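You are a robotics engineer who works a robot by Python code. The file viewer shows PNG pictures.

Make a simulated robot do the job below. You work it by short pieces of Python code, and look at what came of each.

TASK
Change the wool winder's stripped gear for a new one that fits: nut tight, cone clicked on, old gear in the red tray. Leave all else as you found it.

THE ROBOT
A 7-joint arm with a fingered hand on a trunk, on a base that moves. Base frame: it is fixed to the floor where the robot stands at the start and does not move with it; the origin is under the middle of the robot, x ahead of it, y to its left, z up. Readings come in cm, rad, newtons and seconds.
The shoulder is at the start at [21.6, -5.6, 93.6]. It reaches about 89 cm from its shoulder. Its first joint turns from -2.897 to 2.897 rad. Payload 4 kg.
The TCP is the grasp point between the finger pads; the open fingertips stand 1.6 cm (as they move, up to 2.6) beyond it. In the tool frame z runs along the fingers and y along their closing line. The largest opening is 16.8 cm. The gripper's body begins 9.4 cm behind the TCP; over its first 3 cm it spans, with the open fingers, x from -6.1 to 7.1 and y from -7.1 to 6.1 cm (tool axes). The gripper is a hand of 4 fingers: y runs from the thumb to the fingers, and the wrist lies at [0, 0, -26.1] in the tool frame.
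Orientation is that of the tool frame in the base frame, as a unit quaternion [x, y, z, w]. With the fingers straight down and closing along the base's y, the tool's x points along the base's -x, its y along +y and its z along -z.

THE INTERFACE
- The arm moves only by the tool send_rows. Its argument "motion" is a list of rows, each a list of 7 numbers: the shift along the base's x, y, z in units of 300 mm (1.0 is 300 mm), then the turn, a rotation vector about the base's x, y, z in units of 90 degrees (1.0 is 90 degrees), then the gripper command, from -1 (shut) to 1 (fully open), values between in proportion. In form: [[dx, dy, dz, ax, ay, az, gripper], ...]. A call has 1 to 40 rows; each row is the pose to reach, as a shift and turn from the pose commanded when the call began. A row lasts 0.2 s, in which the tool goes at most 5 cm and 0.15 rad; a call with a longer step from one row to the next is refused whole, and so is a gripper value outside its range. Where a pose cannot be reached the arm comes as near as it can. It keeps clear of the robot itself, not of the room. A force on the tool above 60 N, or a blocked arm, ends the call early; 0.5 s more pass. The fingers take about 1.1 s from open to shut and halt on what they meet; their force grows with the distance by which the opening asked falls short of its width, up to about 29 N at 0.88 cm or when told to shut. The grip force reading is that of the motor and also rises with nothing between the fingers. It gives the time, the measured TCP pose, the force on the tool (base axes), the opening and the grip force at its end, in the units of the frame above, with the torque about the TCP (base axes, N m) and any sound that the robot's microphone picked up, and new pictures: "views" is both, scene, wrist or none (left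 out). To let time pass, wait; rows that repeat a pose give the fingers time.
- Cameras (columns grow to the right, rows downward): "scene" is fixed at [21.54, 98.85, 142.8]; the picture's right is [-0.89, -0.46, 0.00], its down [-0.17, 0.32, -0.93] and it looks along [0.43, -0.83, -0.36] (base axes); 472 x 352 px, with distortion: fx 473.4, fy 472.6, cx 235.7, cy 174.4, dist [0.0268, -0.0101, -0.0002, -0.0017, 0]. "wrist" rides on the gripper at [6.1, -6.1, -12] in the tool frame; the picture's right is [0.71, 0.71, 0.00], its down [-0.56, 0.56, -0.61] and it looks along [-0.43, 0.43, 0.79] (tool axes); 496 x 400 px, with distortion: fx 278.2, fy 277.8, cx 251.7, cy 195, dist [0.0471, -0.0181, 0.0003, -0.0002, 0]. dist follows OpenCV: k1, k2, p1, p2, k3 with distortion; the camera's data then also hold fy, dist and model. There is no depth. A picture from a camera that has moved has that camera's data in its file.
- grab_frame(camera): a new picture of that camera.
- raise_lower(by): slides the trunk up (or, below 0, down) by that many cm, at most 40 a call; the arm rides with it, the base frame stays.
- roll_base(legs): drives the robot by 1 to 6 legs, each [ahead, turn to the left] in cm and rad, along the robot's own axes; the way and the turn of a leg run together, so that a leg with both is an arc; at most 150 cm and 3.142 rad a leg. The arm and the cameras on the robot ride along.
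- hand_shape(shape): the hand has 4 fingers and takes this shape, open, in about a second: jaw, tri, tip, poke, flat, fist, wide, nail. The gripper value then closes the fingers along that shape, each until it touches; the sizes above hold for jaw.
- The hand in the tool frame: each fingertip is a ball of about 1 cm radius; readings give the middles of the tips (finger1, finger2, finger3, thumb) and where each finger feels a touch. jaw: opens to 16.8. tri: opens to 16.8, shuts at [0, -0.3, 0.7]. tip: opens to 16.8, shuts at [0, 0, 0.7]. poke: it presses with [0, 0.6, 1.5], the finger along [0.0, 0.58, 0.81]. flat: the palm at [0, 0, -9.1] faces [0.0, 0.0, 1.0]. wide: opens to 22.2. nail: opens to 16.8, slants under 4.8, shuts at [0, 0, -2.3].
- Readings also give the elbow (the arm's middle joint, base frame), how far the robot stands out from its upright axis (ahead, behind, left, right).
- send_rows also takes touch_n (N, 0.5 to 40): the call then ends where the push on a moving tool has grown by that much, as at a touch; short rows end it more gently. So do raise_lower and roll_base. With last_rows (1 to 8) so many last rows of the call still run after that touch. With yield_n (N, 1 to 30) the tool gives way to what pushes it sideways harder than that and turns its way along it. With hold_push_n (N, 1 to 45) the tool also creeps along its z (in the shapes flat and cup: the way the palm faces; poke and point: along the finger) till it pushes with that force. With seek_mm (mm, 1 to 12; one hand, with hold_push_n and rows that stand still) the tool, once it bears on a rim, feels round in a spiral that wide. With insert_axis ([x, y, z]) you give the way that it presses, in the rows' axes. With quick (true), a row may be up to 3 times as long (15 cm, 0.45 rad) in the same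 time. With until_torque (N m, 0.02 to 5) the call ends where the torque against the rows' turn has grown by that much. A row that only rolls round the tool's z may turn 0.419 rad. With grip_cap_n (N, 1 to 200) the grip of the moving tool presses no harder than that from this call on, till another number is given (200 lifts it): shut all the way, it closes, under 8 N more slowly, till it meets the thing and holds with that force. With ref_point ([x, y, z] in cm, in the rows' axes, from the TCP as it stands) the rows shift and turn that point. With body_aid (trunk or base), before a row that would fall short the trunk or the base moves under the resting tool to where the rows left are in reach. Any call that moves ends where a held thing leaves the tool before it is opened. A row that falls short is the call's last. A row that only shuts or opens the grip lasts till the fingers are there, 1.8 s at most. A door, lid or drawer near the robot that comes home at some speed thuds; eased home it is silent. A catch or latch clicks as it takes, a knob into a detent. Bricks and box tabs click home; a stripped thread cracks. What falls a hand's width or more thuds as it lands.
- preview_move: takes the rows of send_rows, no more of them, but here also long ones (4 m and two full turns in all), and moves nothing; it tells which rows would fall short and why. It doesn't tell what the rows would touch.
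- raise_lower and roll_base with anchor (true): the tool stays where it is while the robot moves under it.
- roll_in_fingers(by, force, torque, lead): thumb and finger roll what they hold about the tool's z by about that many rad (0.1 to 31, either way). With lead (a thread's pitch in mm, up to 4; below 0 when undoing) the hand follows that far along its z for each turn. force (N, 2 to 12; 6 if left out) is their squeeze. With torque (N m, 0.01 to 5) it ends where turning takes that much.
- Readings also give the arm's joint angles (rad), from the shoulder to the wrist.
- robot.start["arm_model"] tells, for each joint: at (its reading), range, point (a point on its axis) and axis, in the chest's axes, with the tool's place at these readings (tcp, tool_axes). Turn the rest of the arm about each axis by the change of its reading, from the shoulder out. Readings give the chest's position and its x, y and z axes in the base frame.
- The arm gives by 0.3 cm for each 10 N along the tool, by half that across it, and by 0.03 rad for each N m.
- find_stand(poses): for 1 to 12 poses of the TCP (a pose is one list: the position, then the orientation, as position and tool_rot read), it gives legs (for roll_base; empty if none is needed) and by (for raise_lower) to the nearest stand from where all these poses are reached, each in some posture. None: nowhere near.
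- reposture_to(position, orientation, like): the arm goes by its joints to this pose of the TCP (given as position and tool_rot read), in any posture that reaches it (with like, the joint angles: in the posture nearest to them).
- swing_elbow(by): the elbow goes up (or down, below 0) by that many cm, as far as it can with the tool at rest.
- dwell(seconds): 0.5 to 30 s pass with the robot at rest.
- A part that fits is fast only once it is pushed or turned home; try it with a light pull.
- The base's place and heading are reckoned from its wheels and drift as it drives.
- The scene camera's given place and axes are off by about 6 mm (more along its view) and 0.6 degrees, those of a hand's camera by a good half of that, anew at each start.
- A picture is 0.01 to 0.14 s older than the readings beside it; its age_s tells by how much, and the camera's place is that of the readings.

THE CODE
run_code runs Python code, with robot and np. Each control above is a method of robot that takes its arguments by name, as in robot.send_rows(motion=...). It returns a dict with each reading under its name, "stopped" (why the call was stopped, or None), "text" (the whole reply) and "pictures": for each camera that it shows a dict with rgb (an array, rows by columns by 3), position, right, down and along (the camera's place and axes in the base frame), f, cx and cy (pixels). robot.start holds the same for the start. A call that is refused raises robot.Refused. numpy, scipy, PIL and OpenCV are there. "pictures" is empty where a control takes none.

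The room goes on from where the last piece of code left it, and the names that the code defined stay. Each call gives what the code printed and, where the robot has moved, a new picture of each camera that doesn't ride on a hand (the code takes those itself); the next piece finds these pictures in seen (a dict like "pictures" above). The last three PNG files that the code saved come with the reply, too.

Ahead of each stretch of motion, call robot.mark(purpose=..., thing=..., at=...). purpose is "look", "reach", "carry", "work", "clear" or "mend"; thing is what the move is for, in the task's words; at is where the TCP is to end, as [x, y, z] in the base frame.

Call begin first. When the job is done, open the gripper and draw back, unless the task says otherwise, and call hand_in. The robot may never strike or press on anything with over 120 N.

Request:
begin()

```text
The code runs in /workdir/runs/start0.
time_s: 0.0
position: [47.41, -4.31, 112.5]
tool_rot: [0.0, 1.0, 0.0, 0.0]
wrist_force: [0.2, 0.3, -0.4]
ft_torque: [0.0, -0.03, 0.01]
finger_gap: 16.79
finger_force: 0.1
shape: jaw
fingertips: [[9.22, 0.02, 0.71], [0.01, 9.31, 0.63], [-9.33, -0.03, 0.7], [0.04, -9.28, 0.73]]
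joint angles: [0.342, -0.389, -0.176, 1.504, 0.0, 1.815, -1.524]
elbow: [20.46, -5.47, 127.92]
trunk travel left (down, up): [-50.0, 9.0]
robot x, y, heading: [0.19, -0.1, -0.002]
stands out: [57.9, 25.5, 26.7, 26.7]
chest position: [-0.0, 0.1, 101.59]
chest axes: [[1.0, 0.0, 0.0], [0.0, 1.0, 0.0], [0.0, 0.0, 1.0]]
at 0 s; pictures: scene
```

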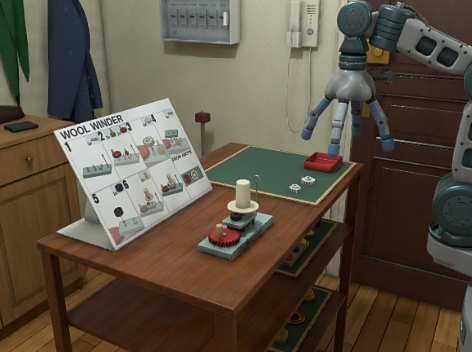

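```python
import numpy as np, cv2
from PIL import Image
print(robot.start.keys())
for k,v in robot.start.items():
    if k not in('pictures','text'): print(k,v)
print(robot.start['pictures'].keys())
p=robot.start['pictures']['scene']
print({k:v for k,v in p.items() if k!='rgb'})
def save(rgb,name,box=None,s=3):
    im=Image.fromarray(rgb)
    if box: im=im.crop(box)
    im=im.resize((int(im.width*s),int(im.height*s)),Image.LANCZOS); im.save(name)
save(p['rgb'],'a.png',(40,90,240,260),6)
save(p['rgb'],'b.png',(180,140,370,270),6)
w=robot.grab_frame(camera='wrist')
print(w.keys()); 
pw=w['pictures']['wrist']
print({k:v for k,v in pw.items() if k!='rgb'})
save(pw['rgb'],'c.png',None,2)
```

```text
dict_keys(['stopped', 'text', 'time_s', 'position', 'tool_rot', 'wrist_force', 'ft_torque', 'finger_gap', 'finger_force', 'shape', 'fingertips', 'joint angles', 'elbow', 'trunk travel left (down, up)', 'robot x, y, heading', 'stands out', 'chest position', 'chest axes', 'pictures', 'arm_model'])
stopped None
time_s 0.0
position [47.41, -4.31, 112.5]
tool_rot [0.0, 1.0, 0.0, 0.0]
wrist_force [0.2, 0.3, -0.4]
ft_torque [0.0, -0.03, 0.01]
finger_gap 16.79
finger_force 0.1
shape jaw
fingertips [[9.22, 0.02, 0.71], [0.01, 9.31, 0.63], [-9.33, -0.03, 0.7], [0.04, -9.28, 0.73]]
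joint angles [0.342, -0.389, -0.176, 1.504, 0.0, 1.815, -1.524]
elbow [20.46, -5.47, 127.92]
trunk travel left (down, up) [-50.0, 9.0]
robot x, y, heading [0.19, -0.1, -0.002]
stands out [57.9, 25.5, 26.7, 26.7]
chest position [-0.0, 0.1, 101.59]
chest axes [[1.0, 0.0, 0.0], [0.0, 1.0, 0.0], [0.0, 0.0, 1.0]]
arm_model {'at': [0.34139, -0.38851, -0.17698, 1.50378, 0.0, 1.81479, -1.52385], 'range': [[-2.86234, 2.86234], [-2.35619, 2.35619], [-1.46608, 2.05949], [0.03491, 2.56563], [-1.46608, 1.46608], [-2.00713, 2.00713], [-3.00197, 3.00197]], 'point': [[6.0, 0.0, -15.97], [21.64, -5.56, -7.97], [21.64, -5.56, 0.01], [20.56, -5.61, 26.46], [40.2, -4.69, 35.06], [47.45, -4.34, 36.87], [47.45, -4.34, 29.87]], 'axis': [[0.0, 0.0, -1.0], [0.0, 0.0, -1.0], [-0.0471, 0.9989, 0.0], [-0.0471, 0.9989, 0.0], [0.2414, 0.0114, -0.9704], [-0.0471, 0.9989, 0.0], [0.0001, 0.0, -1.0]], 'slides': [False, False, False, False, False, False, False], 'tcp': [47.46, -4.34, 10.79], 'tool_axes': [[-1.0, -0.0001, -0.0001], [-0.0001, 1.0, 0.0], [0.0001, 0.0, -1.0]]}
dict_keys(['scene', 'wrist'])
{'position': array([ 21.54,  98.85, 142.8 ]), 'right': array([-0.8861, -0.4636,  0.    ]), 'down': array([-0.1657,  0.3167, -0.9339]), 'along': array([ 0.4329, -0.8275, -0.3574]), 'f': 473.4, 'cx': 235.7, 'cy': 174.4, 'fy': 472.6, 'dist': array([ 0.0268, -0.0101, -0.0002, -0.0017,  0.    ]), 'model': 'radial', 'age_s': 0.044}
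dict_keys(['stopped', 'text', 'taken', 'pictures'])
{'position': array([ 41.23, -10.35, 124.28]), 'right': array([-7.081e-01,  7.061e-01,  4.000e-04]), 'down': array([0.5571, 0.5583, 0.6147]), 'along': array([ 0.4338,  0.4355, -0.7887]), 'f': 278.2, 'cx': 251.7, 'cy': 195.0, 'fy': 277.8, 'dist': array([ 0.0471, -0.0181,  0.0003, -0.0002,  0.    ]), 'model': 'radial', 'age_s': 0.039}
at 0 s; pictures: a.png, b.png, c.png
```

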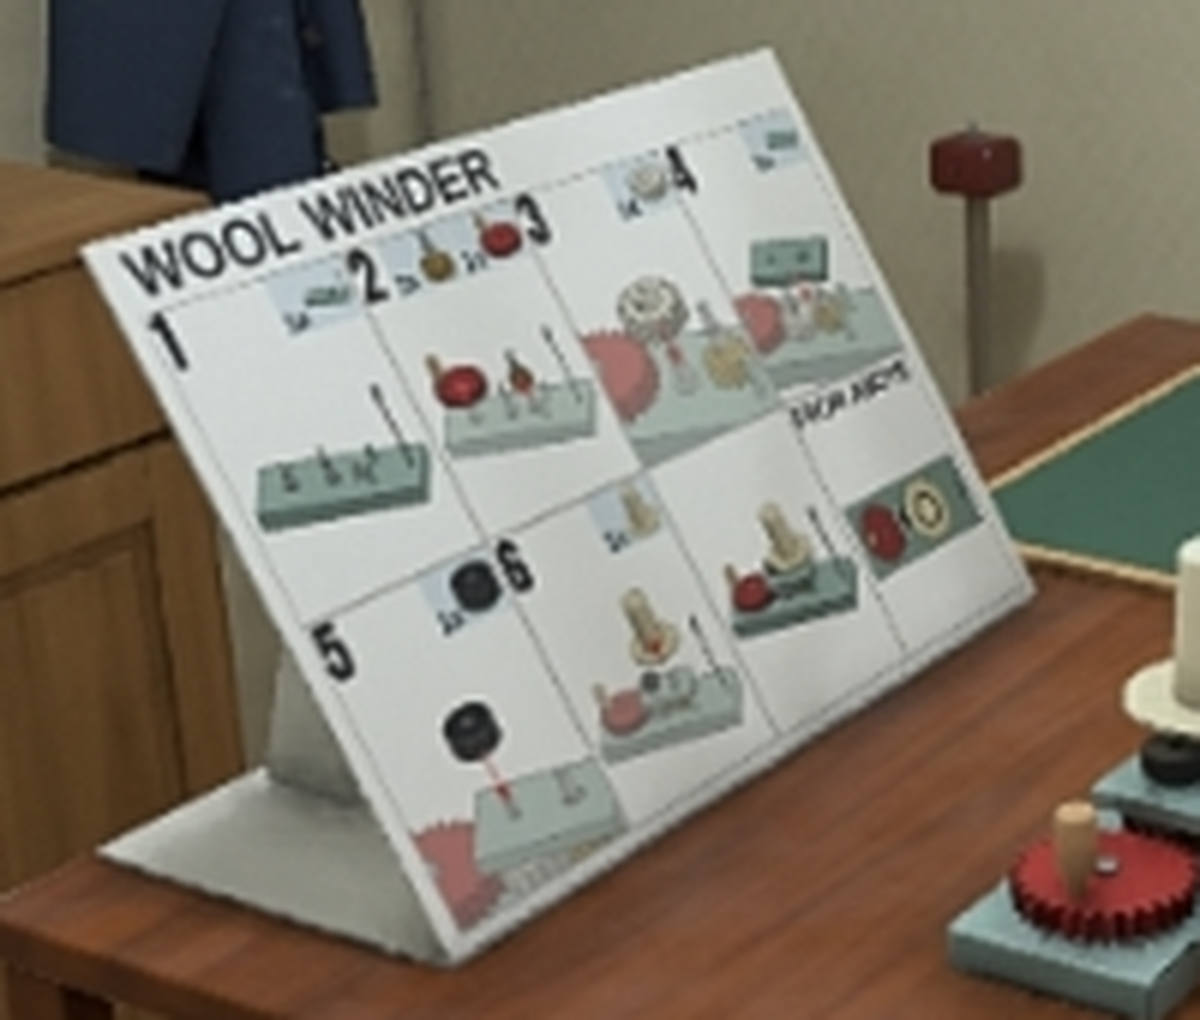

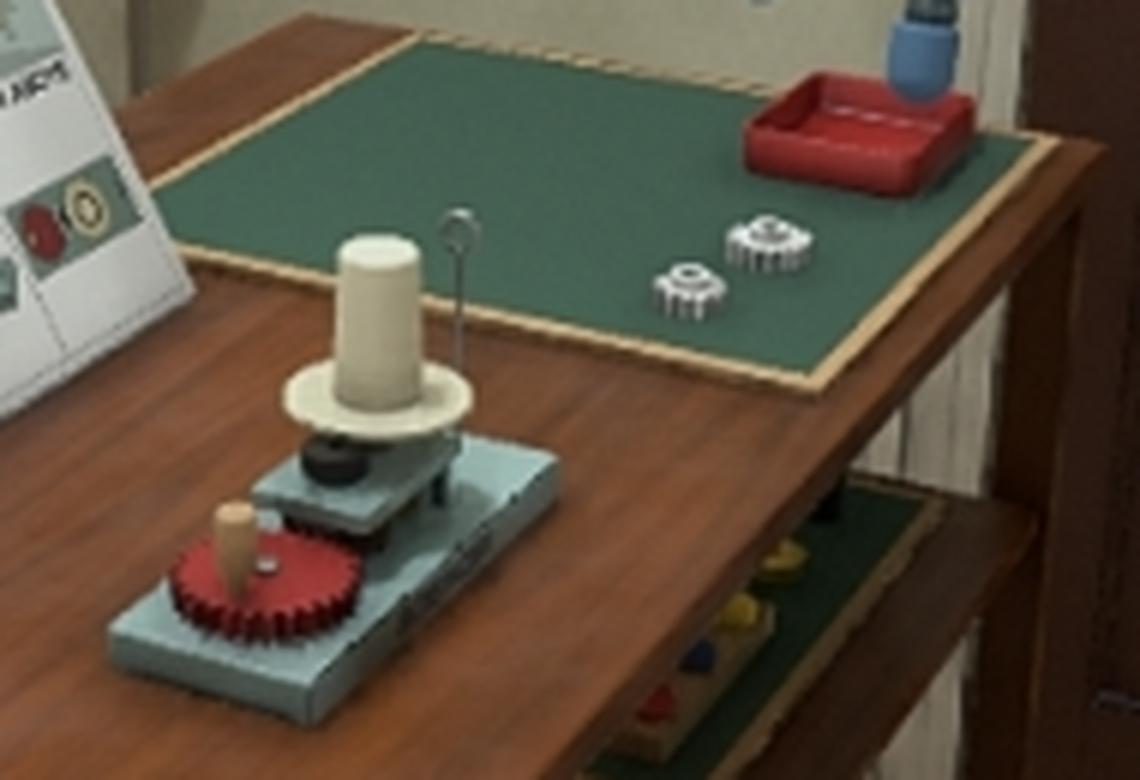

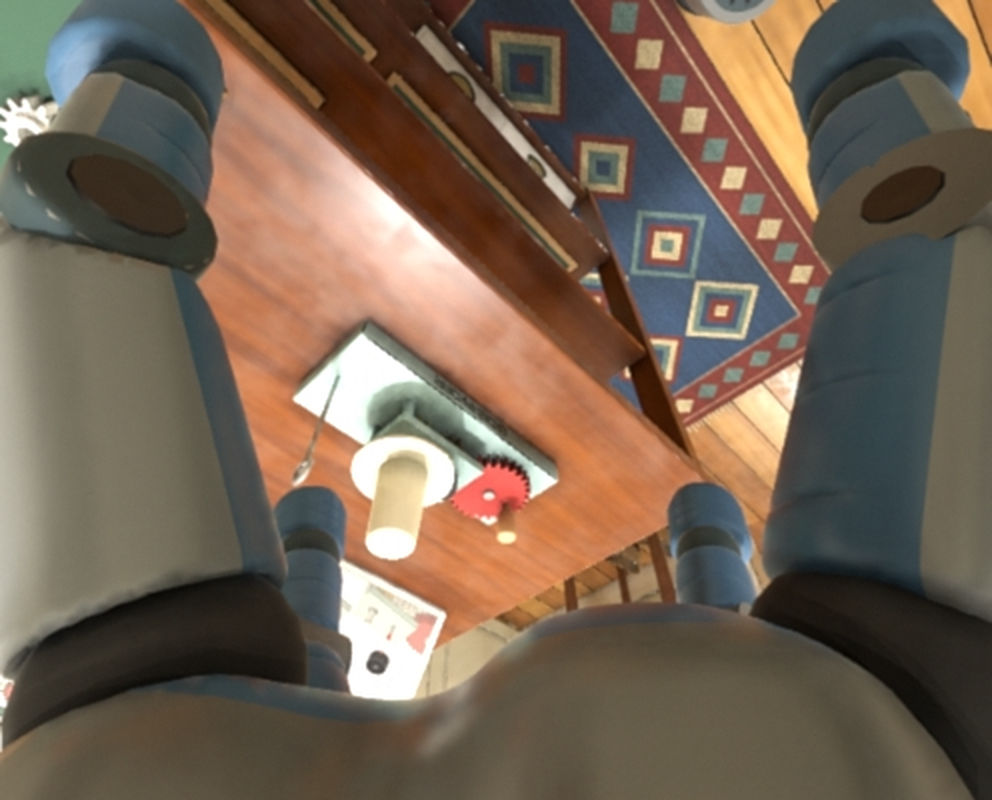

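```python
from scipy.spatial.transform import Rotation as R
from PIL import ImageDraw
def K(p): return np.array([[p['f'],0,p['cx']],[0,p.get('fy',p['f']),p['cy']],[0,0,1]],float)
def Rc(p): return np.array([p['right'],p['down'],p['along']],float)
def ray(p,uv):
    n=cv2.undistortPoints(np.array([[uv]],float),K(p),np.array(p['dist'],float))[0,0]
    d=Rc(p).T@np.array([n[0],n[1],1.]); return np.array(p['position'],float),d/np.linalg.norm(d)
def onz(p,uv,z):
    o,d=ray(p,uv); return o+d*(z-o[2])/d[2]
def proj(p,X):
    X=np.atleast_2d(np.array(X,float)); c=(X-p['position'])@Rc(p).T
    uv,_=cv2.projectPoints(c,np.zeros(3),np.zeros(3),K(p),np.array(p['dist'],float)); return uv[:,0].squeeze()
def tri(*obs):
    A=np.zeros((3,3));b=np.zeros(3)
    for p,uv in obs:
        o,d=ray(p,uv);M=np.eye(3)-np.outer(d,d);A+=M;b+=M@o
    X=np.linalg.solve(A,b)
    return X.round(2),[np.round(proj(p,X)-uv,1) for p,uv in obs]
def grid(rgb,name,box,s=8,step=10,pts=None,gamma=1.0):
    if gamma!=1: rgb=(255*(rgb/255.)**gamma).astype(np.uint8)
    im=Image.fromarray(rgb).crop(box); im=im.resize((im.width*s,im.height*s),Image.BICUBIC)
    d=ImageDraw.Draw(im)
    for x in range((box[0]//step+1)*step,box[2],step):
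        X=(x-box[0]+.5)*s; d.line([(X,0),(X,8)],fill=(255,255,0)); d.text((X+2,8),str(x),fill=(255,255,0))
        for y in range((box[1]//step+1)*step,box[3],step):
            Y=(y-box[1]+.5)*s; d.ellipse([X-1,Y-1,X+1,Y+1],fill=(0,255,255))
    for y in range((box[1]//step+1)*step,box[3],step):
        Y=(y-box[1]+.5)*s; d.line([(0,Y),(8,Y)],fill=(255,255,0)); d.text((10,Y-5),str(y),fill=(255,255,0))
    if pts is not None:
        for u,v in np.atleast_2d(pts):
            X=(u-box[0]+.5)*s;Y=(v-box[1]+.5)*s; d.ellipse([X-1.5,Y-1.5,X+1.5,Y+1.5],fill=(255,0,255))
    im.save(name)
S0=p;W0=pw
def avg(cam,n=6):
    ps=[robot.grab_frame(camera=cam)['pictures'][cam] for _ in range(n)]
    q=dict(ps[-1]); q['rgb']=np.mean([x['rgb'].astype(float) for x in ps],0).round().astype(np.uint8); return q
S0=avg('scene');W0=avg('wrist')
grid(S0['rgb'],'a.png',(190,165,290,265),10)
grid(W0['rgb'],'b.png',(135,150,295,295),7)
grid(S0['rgb'],'c.png',(270,140,370,215),10)
```

```text
at 0 s; pictures: a.png, b.png, c.png
```

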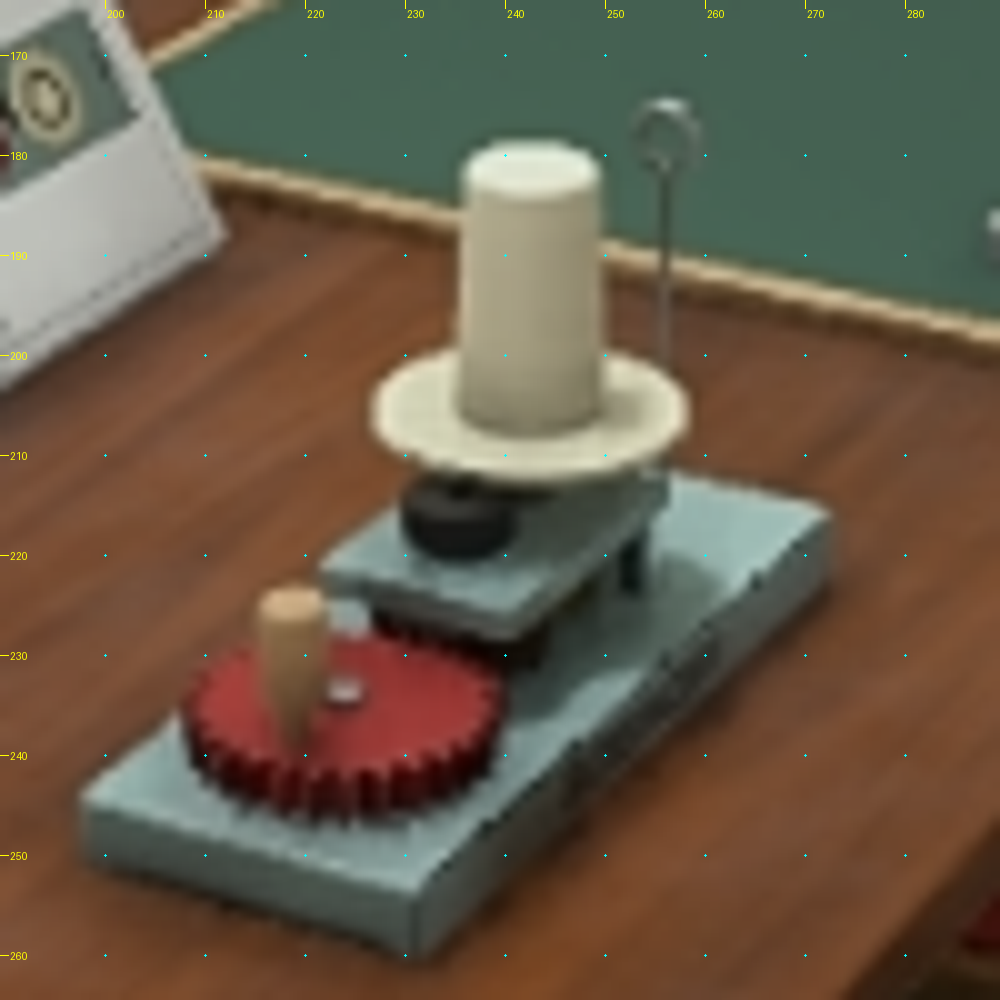

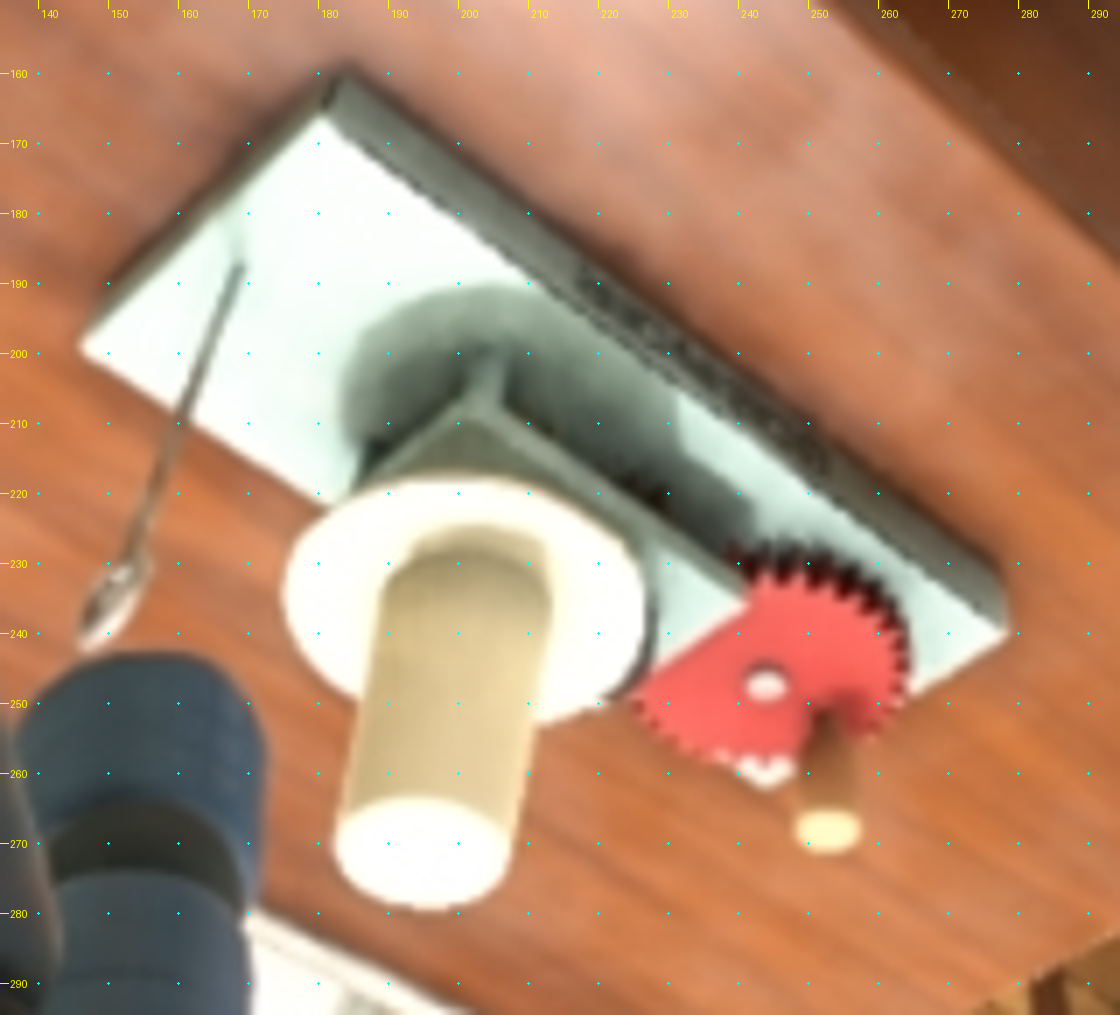

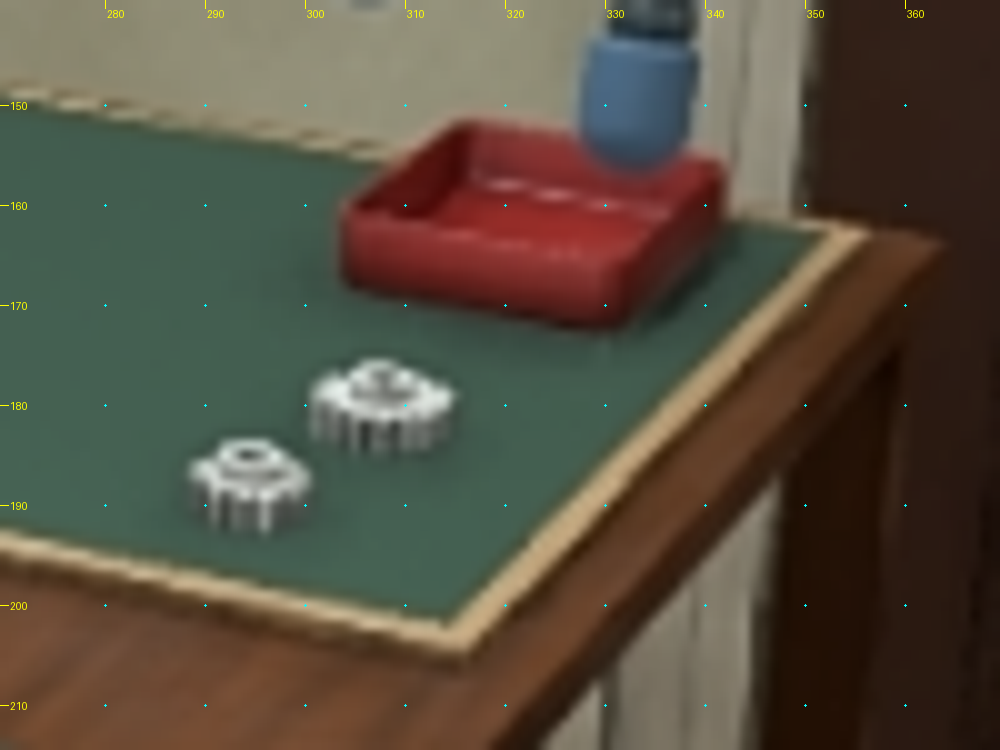

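```python
pairs={'cone top':((242.7,181.4),(195,271.5)),'flange':((242.5,205.3),(201,236)),'crank top':((218.7,224.8),(252.8,268.3)),'crank pin':((224,233.3),(244,247.6)),
'base near +y top':((231,253.5),(278.5,240)),'base near -y top':((272.5,216),(180.3,166.3)),'base far +y':((197.5,244.5),(244,262)),'base near -y bot':((272.5,222),(184,159)),'base near +y bot':((231.3,260.3),(277.5,231.5)),
'ring':((256,178),(150.5,235.5)),'plate near +y':((240.7,226.3),(241.5,236)),'plate near -y':((256.3,212.5),(201.5,209.5))}
for k,(a,b) in pairs.items(): print(k,tri((S0,a),(W0,b)))
```

```text
cone top (array([ 68.2 ,   6.11, 101.32]), [array([-0. , -0.1]), array([ 0.1, -0.2])])
flange (array([68.26,  5.97, 95.01]), [array([0.1, 0. ]), array([-0.1,  0.1])])
crank top (array([68.47, 17.22, 94.77]), [array([0.1, 0.1]), array([-0.1,  0.2])])
crank pin (array([68.4 , 14.99, 91.62]), [array([0.1, 0.1]), array([-0.1,  0.2])])
base near +y top (array([64.16, 19.43, 89.77]), [array([0.3, 0.3]), array([-0.3,  0.4])])
base near -y top (array([63.88, -2.32, 89.6 ]), [array([-0.1, -0.1]), array([ 0.1, -0.2])])
base far +y (array([72.88, 19.31, 89.74]), [array([ 0., -0.]), array([ 0., -0.])])
base near -y bot (array([63.7 , -2.28, 87.87]), [array([0.3, 0.2]), array([-0.3,  0.4])])
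base near +y bot (array([64.11, 19.24, 87.91]), [array([0.6, 0.5]), array([-0.5,  0.8])])
ring (array([68.19, -1.19, 99.69]), [array([-0.1, -0.2]), array([ 0.3, -0.5])])
plate near +y (array([65.73, 11.91, 92.68]), [array([-0. , -0.1]), array([ 0.1, -0.1])])
plate near -y (array([65.71,  3.68, 92.76]), [array([-0.2, -0.3]), array([ 0.3, -0.5])])
at 0 s; pictures: none, as the robot has not moved
```

```python
for k,uv,z in [('gear small',(294.5,185),89.8),('gear big',(307.5,177),89.8),('nut',(235.6,213.5),94),('tray a',(304,168),88.1),('tray b',(331.5,172.3),88.1),('tray c top',(342,156),90.5),('tray d top',(315.5,151.5),90.5),('tray a top',(303.5,160.5),90.5),('tray b top',(331.5,164.5),90.5),
 ('mat near',(316,204.5),88),('mat near far',(356.5,162.5),88),('mat far',(207,180.5),88),('sheet a',(115,250),87.9),('sheet b',(212,188),87.9),('table corner',(235,313),87.9),('table corner 2',(364,163.5),87.9)]:
    print(k,onz(S0,uv,z).round(1))
grid(W0['rgb'],'a.png',(0,20,80,100),10)
grid(S0['rgb'],'b.png',(100,110,215,215),10,step=50)
def cmd_rows(targets,start=None):
    pass
P0=np.array(robot.start['position'])
for T in [(68.2,6.1,98.5),(68.2,6.1,108),(68.3,10,94),(68.3,10,104),(58,-18,89.5),(58,-34,92),(58,6,92),(58,15,89),(75,-15,92)]:
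    d=(np.array(T)-P0)/30
    print(T,robot.preview_move(motion=[[*d,0,0,0,1]])['text'])
```

```text
gear small [ 66.2 -24.1  89.8]
gear big [ 65.  -32.1  89.8]
nut [68.6  8.9 94. ]
tray a [ 70.3 -43.7  88.1]
tray b [ 60.9 -44.   88.1]
tray c top [ 60.7 -54.9  90.5]
tray d top [ 70.4 -55.5  90.5]
tray a top [ 70.8 -44.3  90.5]
tray b top [ 61.3 -44.8  90.5]
mat near [ 57.3 -17.6  88. ]
mat near far [ 56.2 -57.7  88. ]
mat far [ 93.4 -19.1  88. ]
sheet a [90.  27.4 87.9]
sheet b [ 89.  -14.8  87.9]
table corner [55.1 34.9 87.9]
table corner 2 [ 53.7 -58.1  87.9]
(68.2, 6.1, 98.5) every row is in reach
fingertips at the last pose, as now bent (base frame): [[58.9, 6.1, 97.7], [68.2, 15.4, 97.7], [77.5, 6.1, 97.7], [68.2, -3.2, 97.7]]
(68.2, 6.1, 108) would fall short: row 1 (row 1: joint 6 at its end (1 is at the shoulder); short by 1.5 cm and 0.0 rad; the last pose is in reach with the trunk moved by 5.0 cm; with body_aid the robot looks for a place from which the rows are in reach)
fingertips at the last pose, as now bent (base frame): [[58.9, 6.1, 107.2], [68.2, 15.4, 107.2], [77.5, 6.1, 107.2], [68.2, -3.2, 107.2]]
(68.3, 10, 94) every row is in reach
fingertips at the last pose, as now bent (base frame): [[59.0, 10.0, 93.2], [68.3, 19.3, 93.2], [77.6, 10.0, 93.2], [68.3, 0.7, 93.2]]
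(68.3, 10, 104) every row is in reach
fingertips at the last pose, as now bent (base frame): [[59.0, 10.0, 103.2], [68.3, 19.3, 103.2], [77.6, 10.0, 103.2], [68.3, 0.7, 103.2]]
(58, -18, 89.5) every row is in reach
fingertips at the last pose, as now bent (base frame): [[48.7, -18.0, 88.7], [58.0, -8.7, 88.7], [67.3, -18.0, 88.7], [58.0, -27.3, 88.7]]
(58, -34, 92) every row is in reach
fingertips at the last pose, as now bent (base frame): [[48.7, -34.0, 91.2], [58.0, -24.7, 91.2], [67.3, -34.0, 91.2], [58.0, -43.3, 91.2]]
(58, 6, 92) every row is in reach
fingertips at the last pose, as now bent (base frame): [[48.7, 6.0, 91.2], [58.0, 15.3, 91.2], [67.3, 6.0, 91.2], [58.0, -3.3, 91.2]]
(58, 15, 89) every row is in reach
fingertips at the last pose, as now bent (base frame): [[48.7, 15.0, 88.2], [58.0, 24.3, 88.2], [67.3, 15.0, 88.2], [58.0, 5.7, 88.2]]
(75, -15, 92) would fall short: row 1 (row 1: the arm can't take that pose from this posture; short by 1.8 cm and 0.0 rad; the last pose is in reach with the trunk moved by 5.0 cm; with body_aid the robot looks for a place from which the rows are in reach)
fingertips at the last pose, as now bent (base frame): [[65.7, -15.0, 91.2], [75.0, -5.7, 91.2], [84.3, -15.0, 91.2], [75.0, -24.3, 91.2]]
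at 0 s; pictures: scene, a.png, b.png
```

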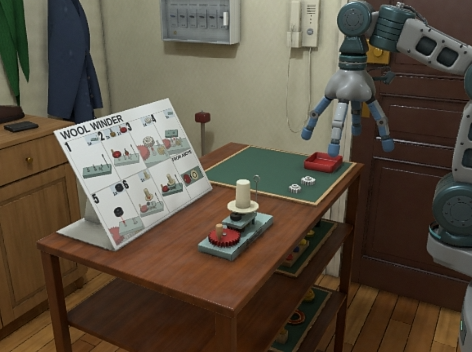

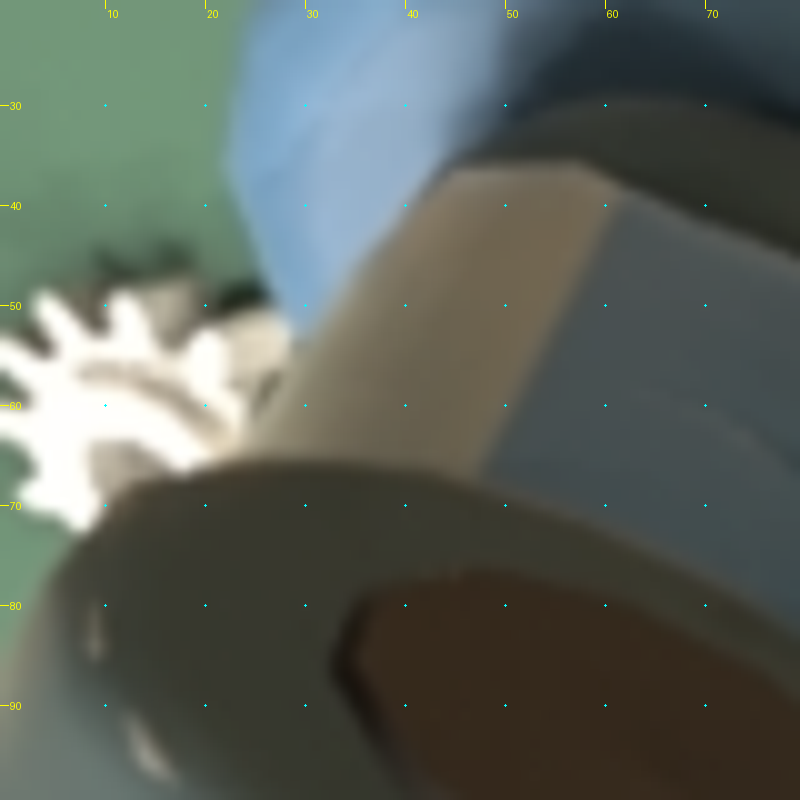

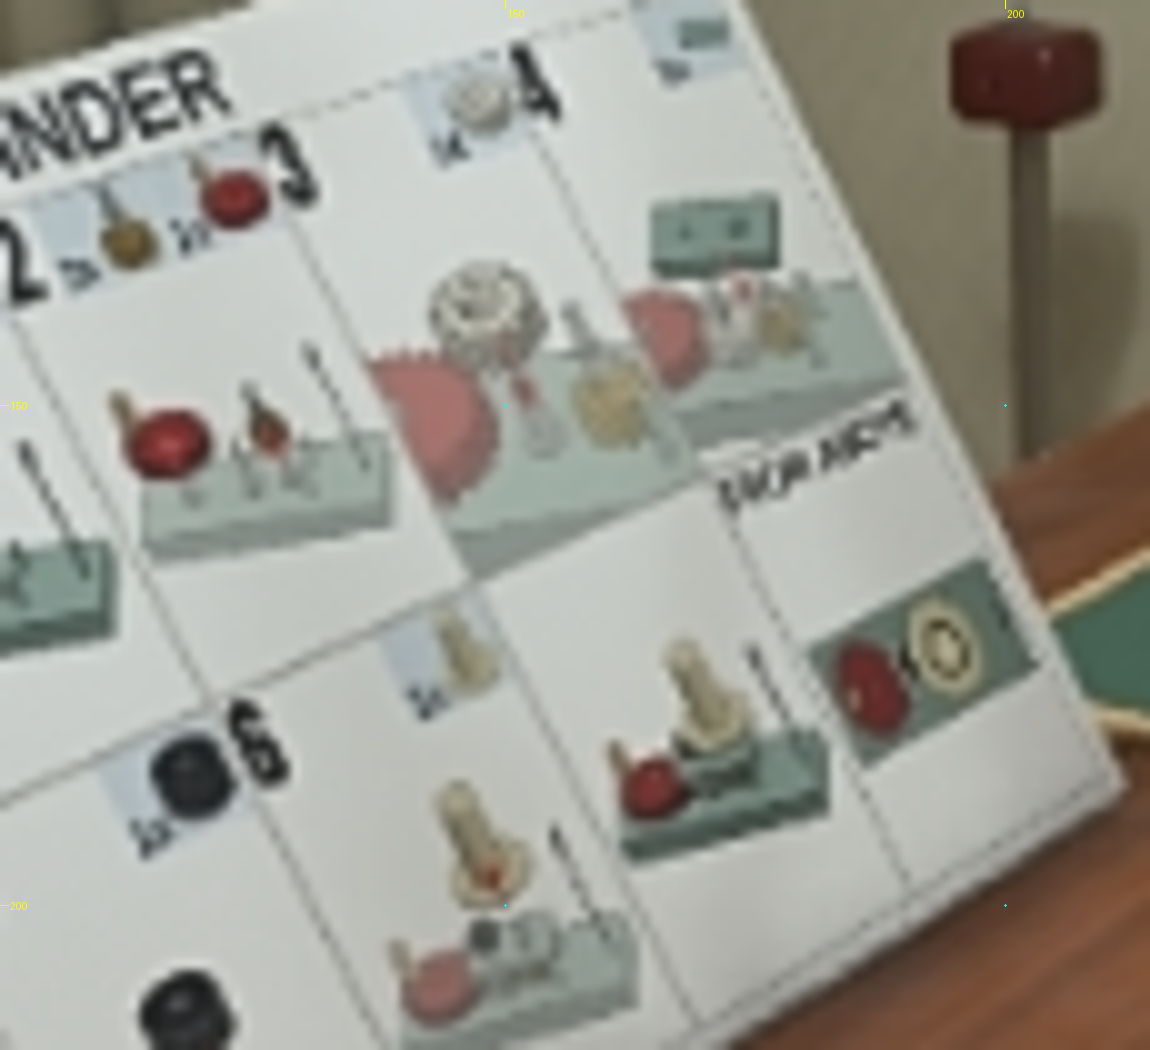

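```python
def Rz(a): return R.from_euler('z',a,degrees=True)
R0=R.from_quat([0,1,0,0])
def Q(yaw): return Rz(yaw)*R0
for dz in (0,8):
  for T,yaw in [((68.2,6.1,108),0),((68.3,10,94),45),((68.3,10,94),-45),((68.3,10,94),90),((66,-24,89),0),((65,-32,89),0),((65.5,-49.5,91),0),((65.5,-49.5,96),0),((64,-48,96),0),((68,-10,104),0),((60,6,89),0),((78,6,89),0),((78,6,104),0)]:
    d=(np.array(T)-P0-[0,0,dz])/30
    print(dz,T,yaw,robot.preview_move(motion=[[*d,0,0,yaw/90,1]])['text'].split('\n')[0])
print(robot.find_stand(poses=[[68.2,6.1,108,0,1,0,0],[65.5,-49.5,96,0,1,0,0],[65.5,-49.5,90,0,1,0,0],[68.3,10,90,0,1,0,0]]))
```

```text
0 (68.2, 6.1, 108) 0 would fall short: row 1 (row 1: joint 6 at its end (1 is at the shoulder); short by 1.5 cm and 0.0 rad; the last pose is in reach with the trunk moved by 5.0 cm; with body_aid the robot looks for a place from which the rows are in reach)
0 (68.3, 10, 94) 45 every row is in reach
0 (68.3, 10, 94) -45 every row is in reach
0 (68.3, 10, 94) 90 every row is in reach
0 (66, -24, 89) 0 every row is in reach
0 (65, -32, 89) 0 every row is in reach
0 (65.5, -49.5, 91) 0 would fall short: row 1 (row 1: the arm can't take that pose from this posture; short by 11.7 cm and 0.0 rad; no clear posture reaches the last pose from here; it does with the base 20.0 cm ahead and 0.0 to the left; it does with the tool turned by [0.0, -0.524, 0.0] rad about the base axes; with body_aid the robot looks for a place from which the rows are in reach)
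0 (65.5, -49.5, 96) 0 would fall short: row 1 (row 1: the arm can't take that pose from this posture; short by 14.0 cm and 0.0 rad; no clear posture reaches the last pose from here; it does with the base 20.0 cm ahead and 0.0 to the left; it does with the tool turned by [-0.367, -0.367, 0.0] rad about the base axes; with body_aid the robot looks for a place from which the rows are in reach)
0 (64, -48, 96) 0 would fall short: row 1 (row 1: the arm can't take that pose from this posture; short by 11.0 cm and 0.0 rad; no clear posture reaches the last pose from here; it does with the base 10.0 cm ahead and 0.0 to the left; it does with the tool turned by [-0.367, -0.367, 0.0] rad about the base axes; with body_aid the robot looks for a place from which the rows are in reach)
0 (68, -10, 104) 0 every row is in reach
0 (60, 6, 89) 0 every row is in reach
0 (78, 6, 89) 0 would fall short: row 1 (row 1: the arm can't take that pose from this posture; short by 3.0 cm and 0.0 rad; no clear posture reaches the last pose from here; it does with the base 10.0 cm ahead and 0.0 to the left; it does with the tool turned by [0.192, -0.192, 0.0] rad about the base axes; with body_aid the robot looks for a place from which the rows are in reach)
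0 (78, 6, 104) 0 would fall short: row 1 (row 1: joint 6 at its end (1 is at the shoulder); short by 10.5 cm and 0.0 rad; no clear posture reaches the last pose from here; it does with the base 10.0 cm ahead and 0.0 to the left; it does with the tool turned by [0.0, -0.524, 0.0] rad about the base axes; with body_aid the robot looks for a place from which the rows are in reach)
8 (68.2, 6.1, 108) 0 every row is in reach
8 (68.3, 10, 94) 45 every row is in reach
8 (68.3, 10, 94) -45 every row is in reach
8 (68.3, 10, 94) 90 every row is in reach
8 (66, -24, 89) 0 every row is in reach
8 (65, -32, 89) 0 every row is in reach
8 (65.5, -49.5, 91) 0 would fall short: row 1 (row 1: the arm can't take that pose from this posture; short by 9.1 cm and 0.0 rad; no clear posture reaches the last pose from here; it does with the base 10.0 cm ahead and 0.0 to the left; it does with the tool turned by [-0.192, -0.192, 0.0] rad about the base axes; with body_aid the robot looks for a place from which the rows are in reach)
8 (65.5, -49.5, 96) 0 would fall short: row 1 (row 1: the arm can't take that pose from this posture; short by 10.6 cm and 0.0 rad; no clear posture reaches the last pose from here; it does with the base 10.0 cm ahead and 0.0 to the left; it does with the tool turned by [-0.192, -0.192, 0.0] rad about the base axes; with body_aid the robot looks for a place from which the rows are in reach)
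8 (64, -48, 96) 0 would fall short: row 1 (row 1: the arm can't take that pose from this posture; short by 7.2 cm and 0.0 rad; no clear posture reaches the last pose from here; it does with the base 10.0 cm ahead and 0.0 to the left; it does with the tool turned by [-0.192, -0.192, 0.0] rad about the base axes; with body_aid the robot looks for a place from which the rows are in reach)
8 (68, -10, 104) 0 every row is in reach
8 (60, 6, 89) 0 every row is in reach
8 (78, 6, 89) 0 would fall short: row 1 (row 1: the arm can't take that pose from this posture; short by 0.9 cm and 0.0 rad; no clear posture reaches the last pose from here; it does with the base 10.0 cm ahead and 0.0 to the left; it does with the tool turned by [0.192, -0.192, 0.0] rad about the base axes; with body_aid the robot looks for a place from which the rows are in reach)
8 (78, 6, 104) 0 would fall short: row 1 (row 1: the arm can't take that pose from this posture; short by 6.3 cm and 0.0 rad; no clear posture reaches the last pose from here; it does with the base 10.0 cm ahead and 0.0 to the left; it does with the tool turned by [0.0, -0.262, 0.0] rad about the base axes; with body_aid the robot looks for a place from which the rows are in reach)
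{'stopped': None, 'text': 'legs: [[0.0, -0.321], [23.72, 0.0], [0.0, 0.321]]\nby: 0.0', 'legs': [[0.0, -0.321], [23.72, 0.0], [0.0, 0.321]], 'by': 0.0, 'pictures': {}}
at 0 s; pictures: scene
```

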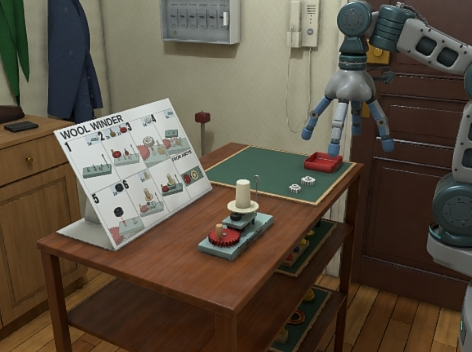

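```python
for dx in (18,20):
  for T,yaw in [((68.2,6.1,110),0),((68.3,10,90),45),((68.3,10,94),-45),((68.3,10,94),90),((66,-24,89),0),((65,-32,89),0),((65.5,-49.5,90),0),((65.5,-49.5,96),0),((65,-49,96),-45),((68,-10,104),0),((60,6,89),0),((78,6,89),0),((78,6,104),0),((78,-10,104),0)]:
    d=(np.array(T)-P0-[dx,0,0])/30
    print(dx,T,yaw,robot.preview_move(motion=[[*d,0,0,yaw/90,1]])['text'].split('\n')[0][:150])
save(S0['rgb'],'a.png',(250,0,472,352),4)
```

```text
18 (68.2, 6.1, 110) 0 every row is in reach
18 (68.3, 10, 90) 45 every row is in reach
18 (68.3, 10, 94) -45 every row is in reach
18 (68.3, 10, 94) 90 every row is in reach
18 (66, -24, 89) 0 every row is in reach
18 (65, -32, 89) 0 every row is in reach
18 (65.5, -49.5, 90) 0 every row is in reach
18 (65.5, -49.5, 96) 0 every row is in reach
18 (65, -49, 96) -45 every row is in reach
18 (68, -10, 104) 0 every row is in reach
18 (60, 6, 89) 0 every row is in reach
18 (78, 6, 89) 0 every row is in reach
18 (78, 6, 104) 0 every row is in reach
18 (78, -10, 104) 0 every row is in reach
20 (68.2, 6.1, 110) 0 every row is in reach
20 (68.3, 10, 90) 45 every row is in reach
20 (68.3, 10, 94) -45 every row is in reach
20 (68.3, 10, 94) 90 every row is in reach
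20 (66, -24, 89) 0 every row is in reach
20 (65, -32, 89) 0 every row is in reach
20 (65.5, -49.5, 90) 0 every row is in reach
20 (65.5, -49.5, 96) 0 every row is in reach
20 (65, -49, 96) -45 every row is in reach
20 (68, -10, 104) 0 every row is in reach
20 (60, 6, 89) 0 every row is in reach
20 (78, 6, 89) 0 every row is in reach
20 (78, 6, 104) 0 every row is in reach
20 (78, -10, 104) 0 every row is in reach
at 0 s; pictures: scene, a.png
```

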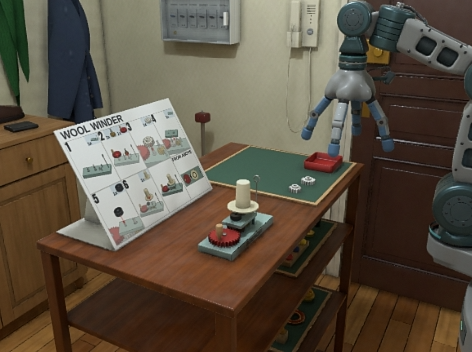

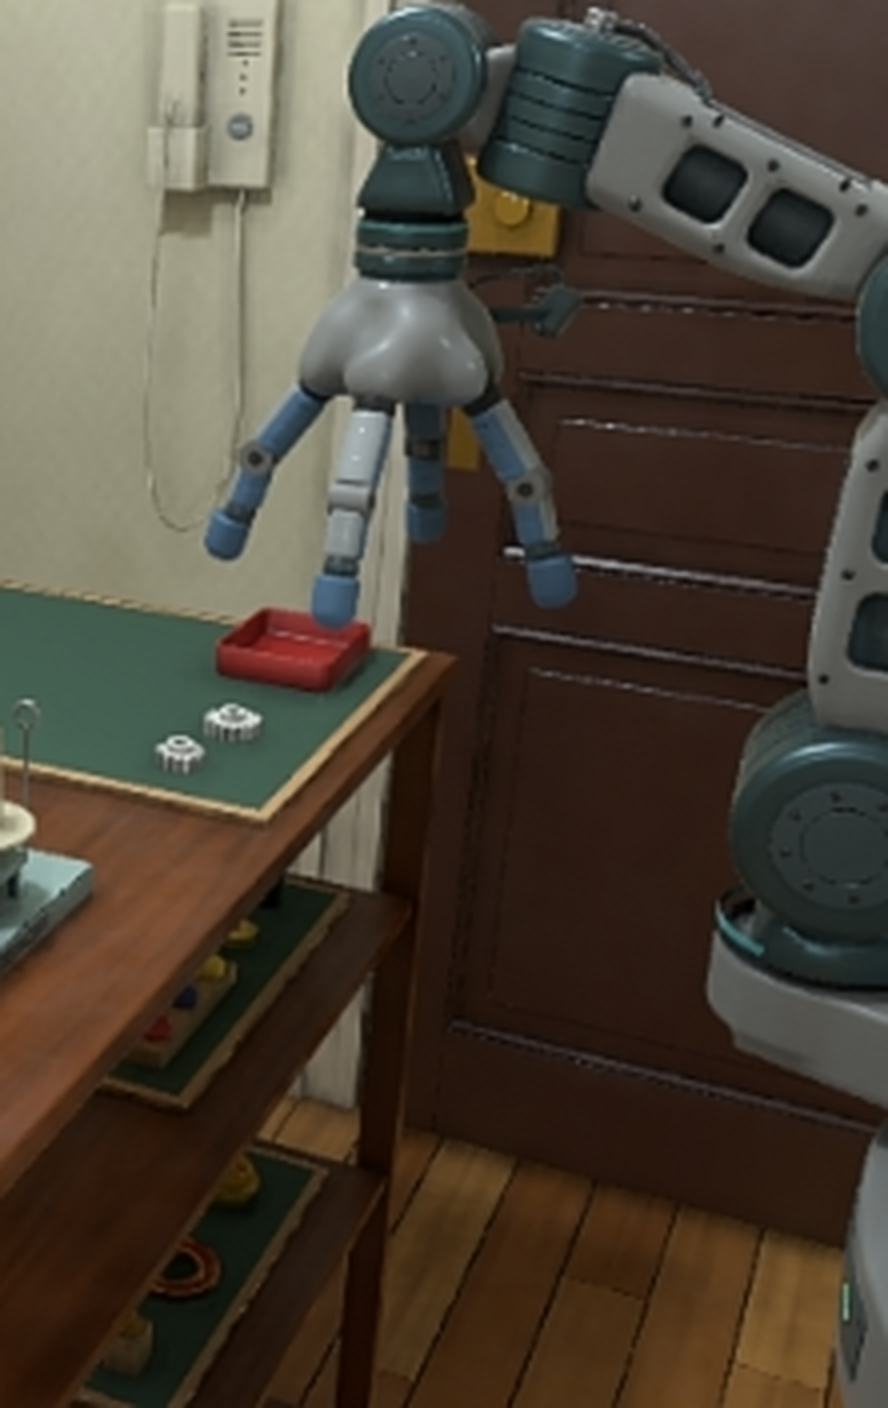

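```python
def brief(r):
    print({k:r.get(k) for k in ('stopped','time_s','position','tool_rot','wrist_force','ft_torque','finger_gap','finger_force','fingertips')})
    ex=[l for l in r['text'].split('\n') if l.split(':')[0] not in ('time_s','position','tool_rot','wrist_force','ft_torque','finger_gap','finger_force','fingertips','shape','elbow','trunk travel left (down, up)','robot x, y, heading','stands out','chest position','chest axes')]
    print('   ',' | '.join(ex))
robot.mark(purpose='reach',thing='cone',at=[65.4,-4.3,112.5])
r=robot.roll_base(legs=[[18,0]])
print(r['text'])
W1=avg('wrist',4)
save(W1['rgb'],'a.png',None,2)
```

```text
time_s: 1.7
position: [65.13, -4.31, 112.46]
tool_rot: [0.0, 1.0, 0.0, 0.0]
wrist_force: [0.3, 0.0, 1.1]
ft_torque: [0.01, 0.02, -0.01]
finger_gap: 16.79
finger_force: 0.2
shape: jaw
fingertips: [[9.22, 0.02, 0.71], [0.01, 9.31, 0.63], [-9.33, -0.03, 0.7], [0.04, -9.28, 0.73]]
joint angles: [0.339, -0.384, -0.14, 1.489, 0.002, 1.803, -1.529]
elbow: [39.2, -5.61, 127.95]
trunk travel left (down, up): [-50.0, 9.0]
robot x, y, heading: [17.43, -0.02, 0.0]
stands out: [57.8, 25.8, 26.7, 26.7]
chest position: [16.7, -0.05, 101.76]
chest axes: [[1.0, 0.0007, 0.0099], [-0.0007, 1.0, 0.0], [-0.0099, 0.0, 1.0]]
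at 2 s; pictures: scene, a.png
```

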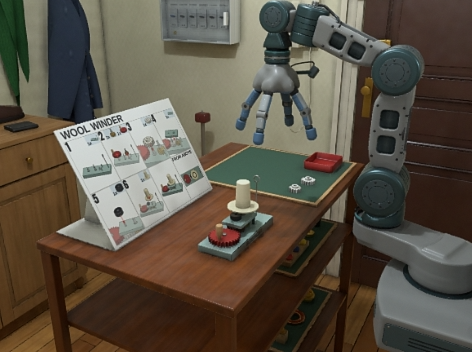

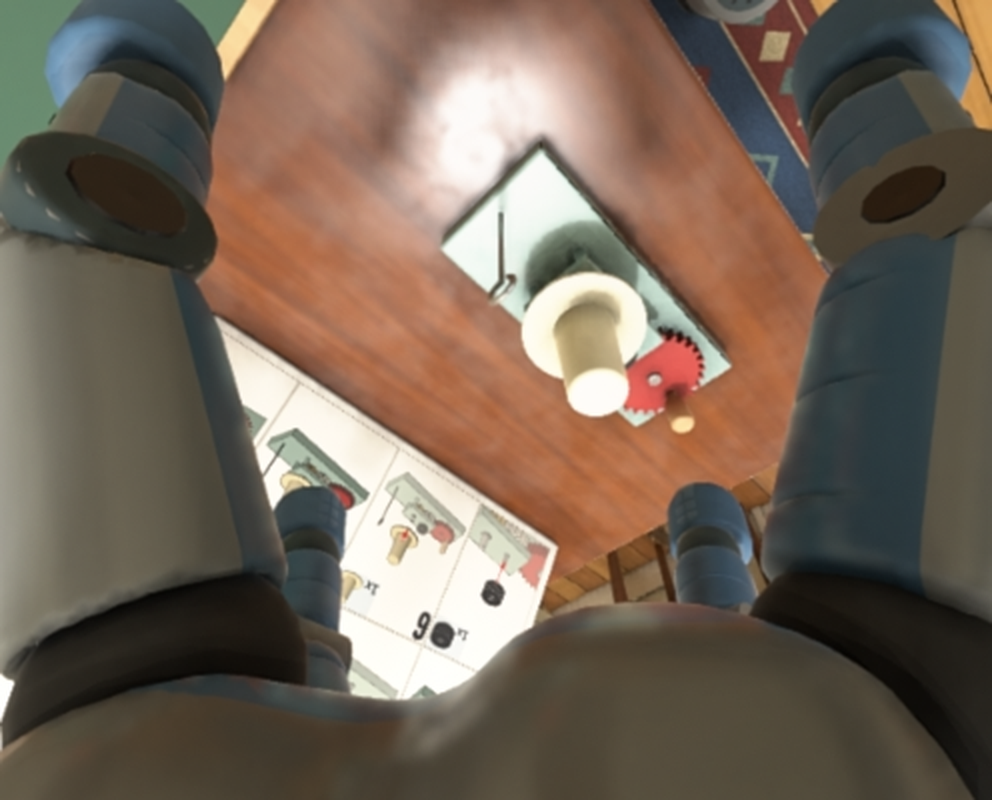

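```python
grid(W1['rgb'],'a.png',(210,60,380,225),6)
im=np.rot90(W1['rgb'][150:360,100:300],2).copy(); save(im,'b.png',None,5)
for k,X in [('cone',(68.2,6.11,101.32)),('crank',(68.47,17.22,94.77)),('pin',(68.4,14.99,91.62)),('b1',(63.88,-2.32,89.6)),('b2',(64.16,19.43,89.77))]: print(k,proj(W1,X))
```

```text
cone [301.17259867 197.22898156]
crank [342.9490396  213.16918152]
pin [329.15536325 190.59841036]
b1 [271.5082869   76.07005263]
b2 [367.08291155 184.06142571]
at 2 s; pictures: a.png, b.png
```

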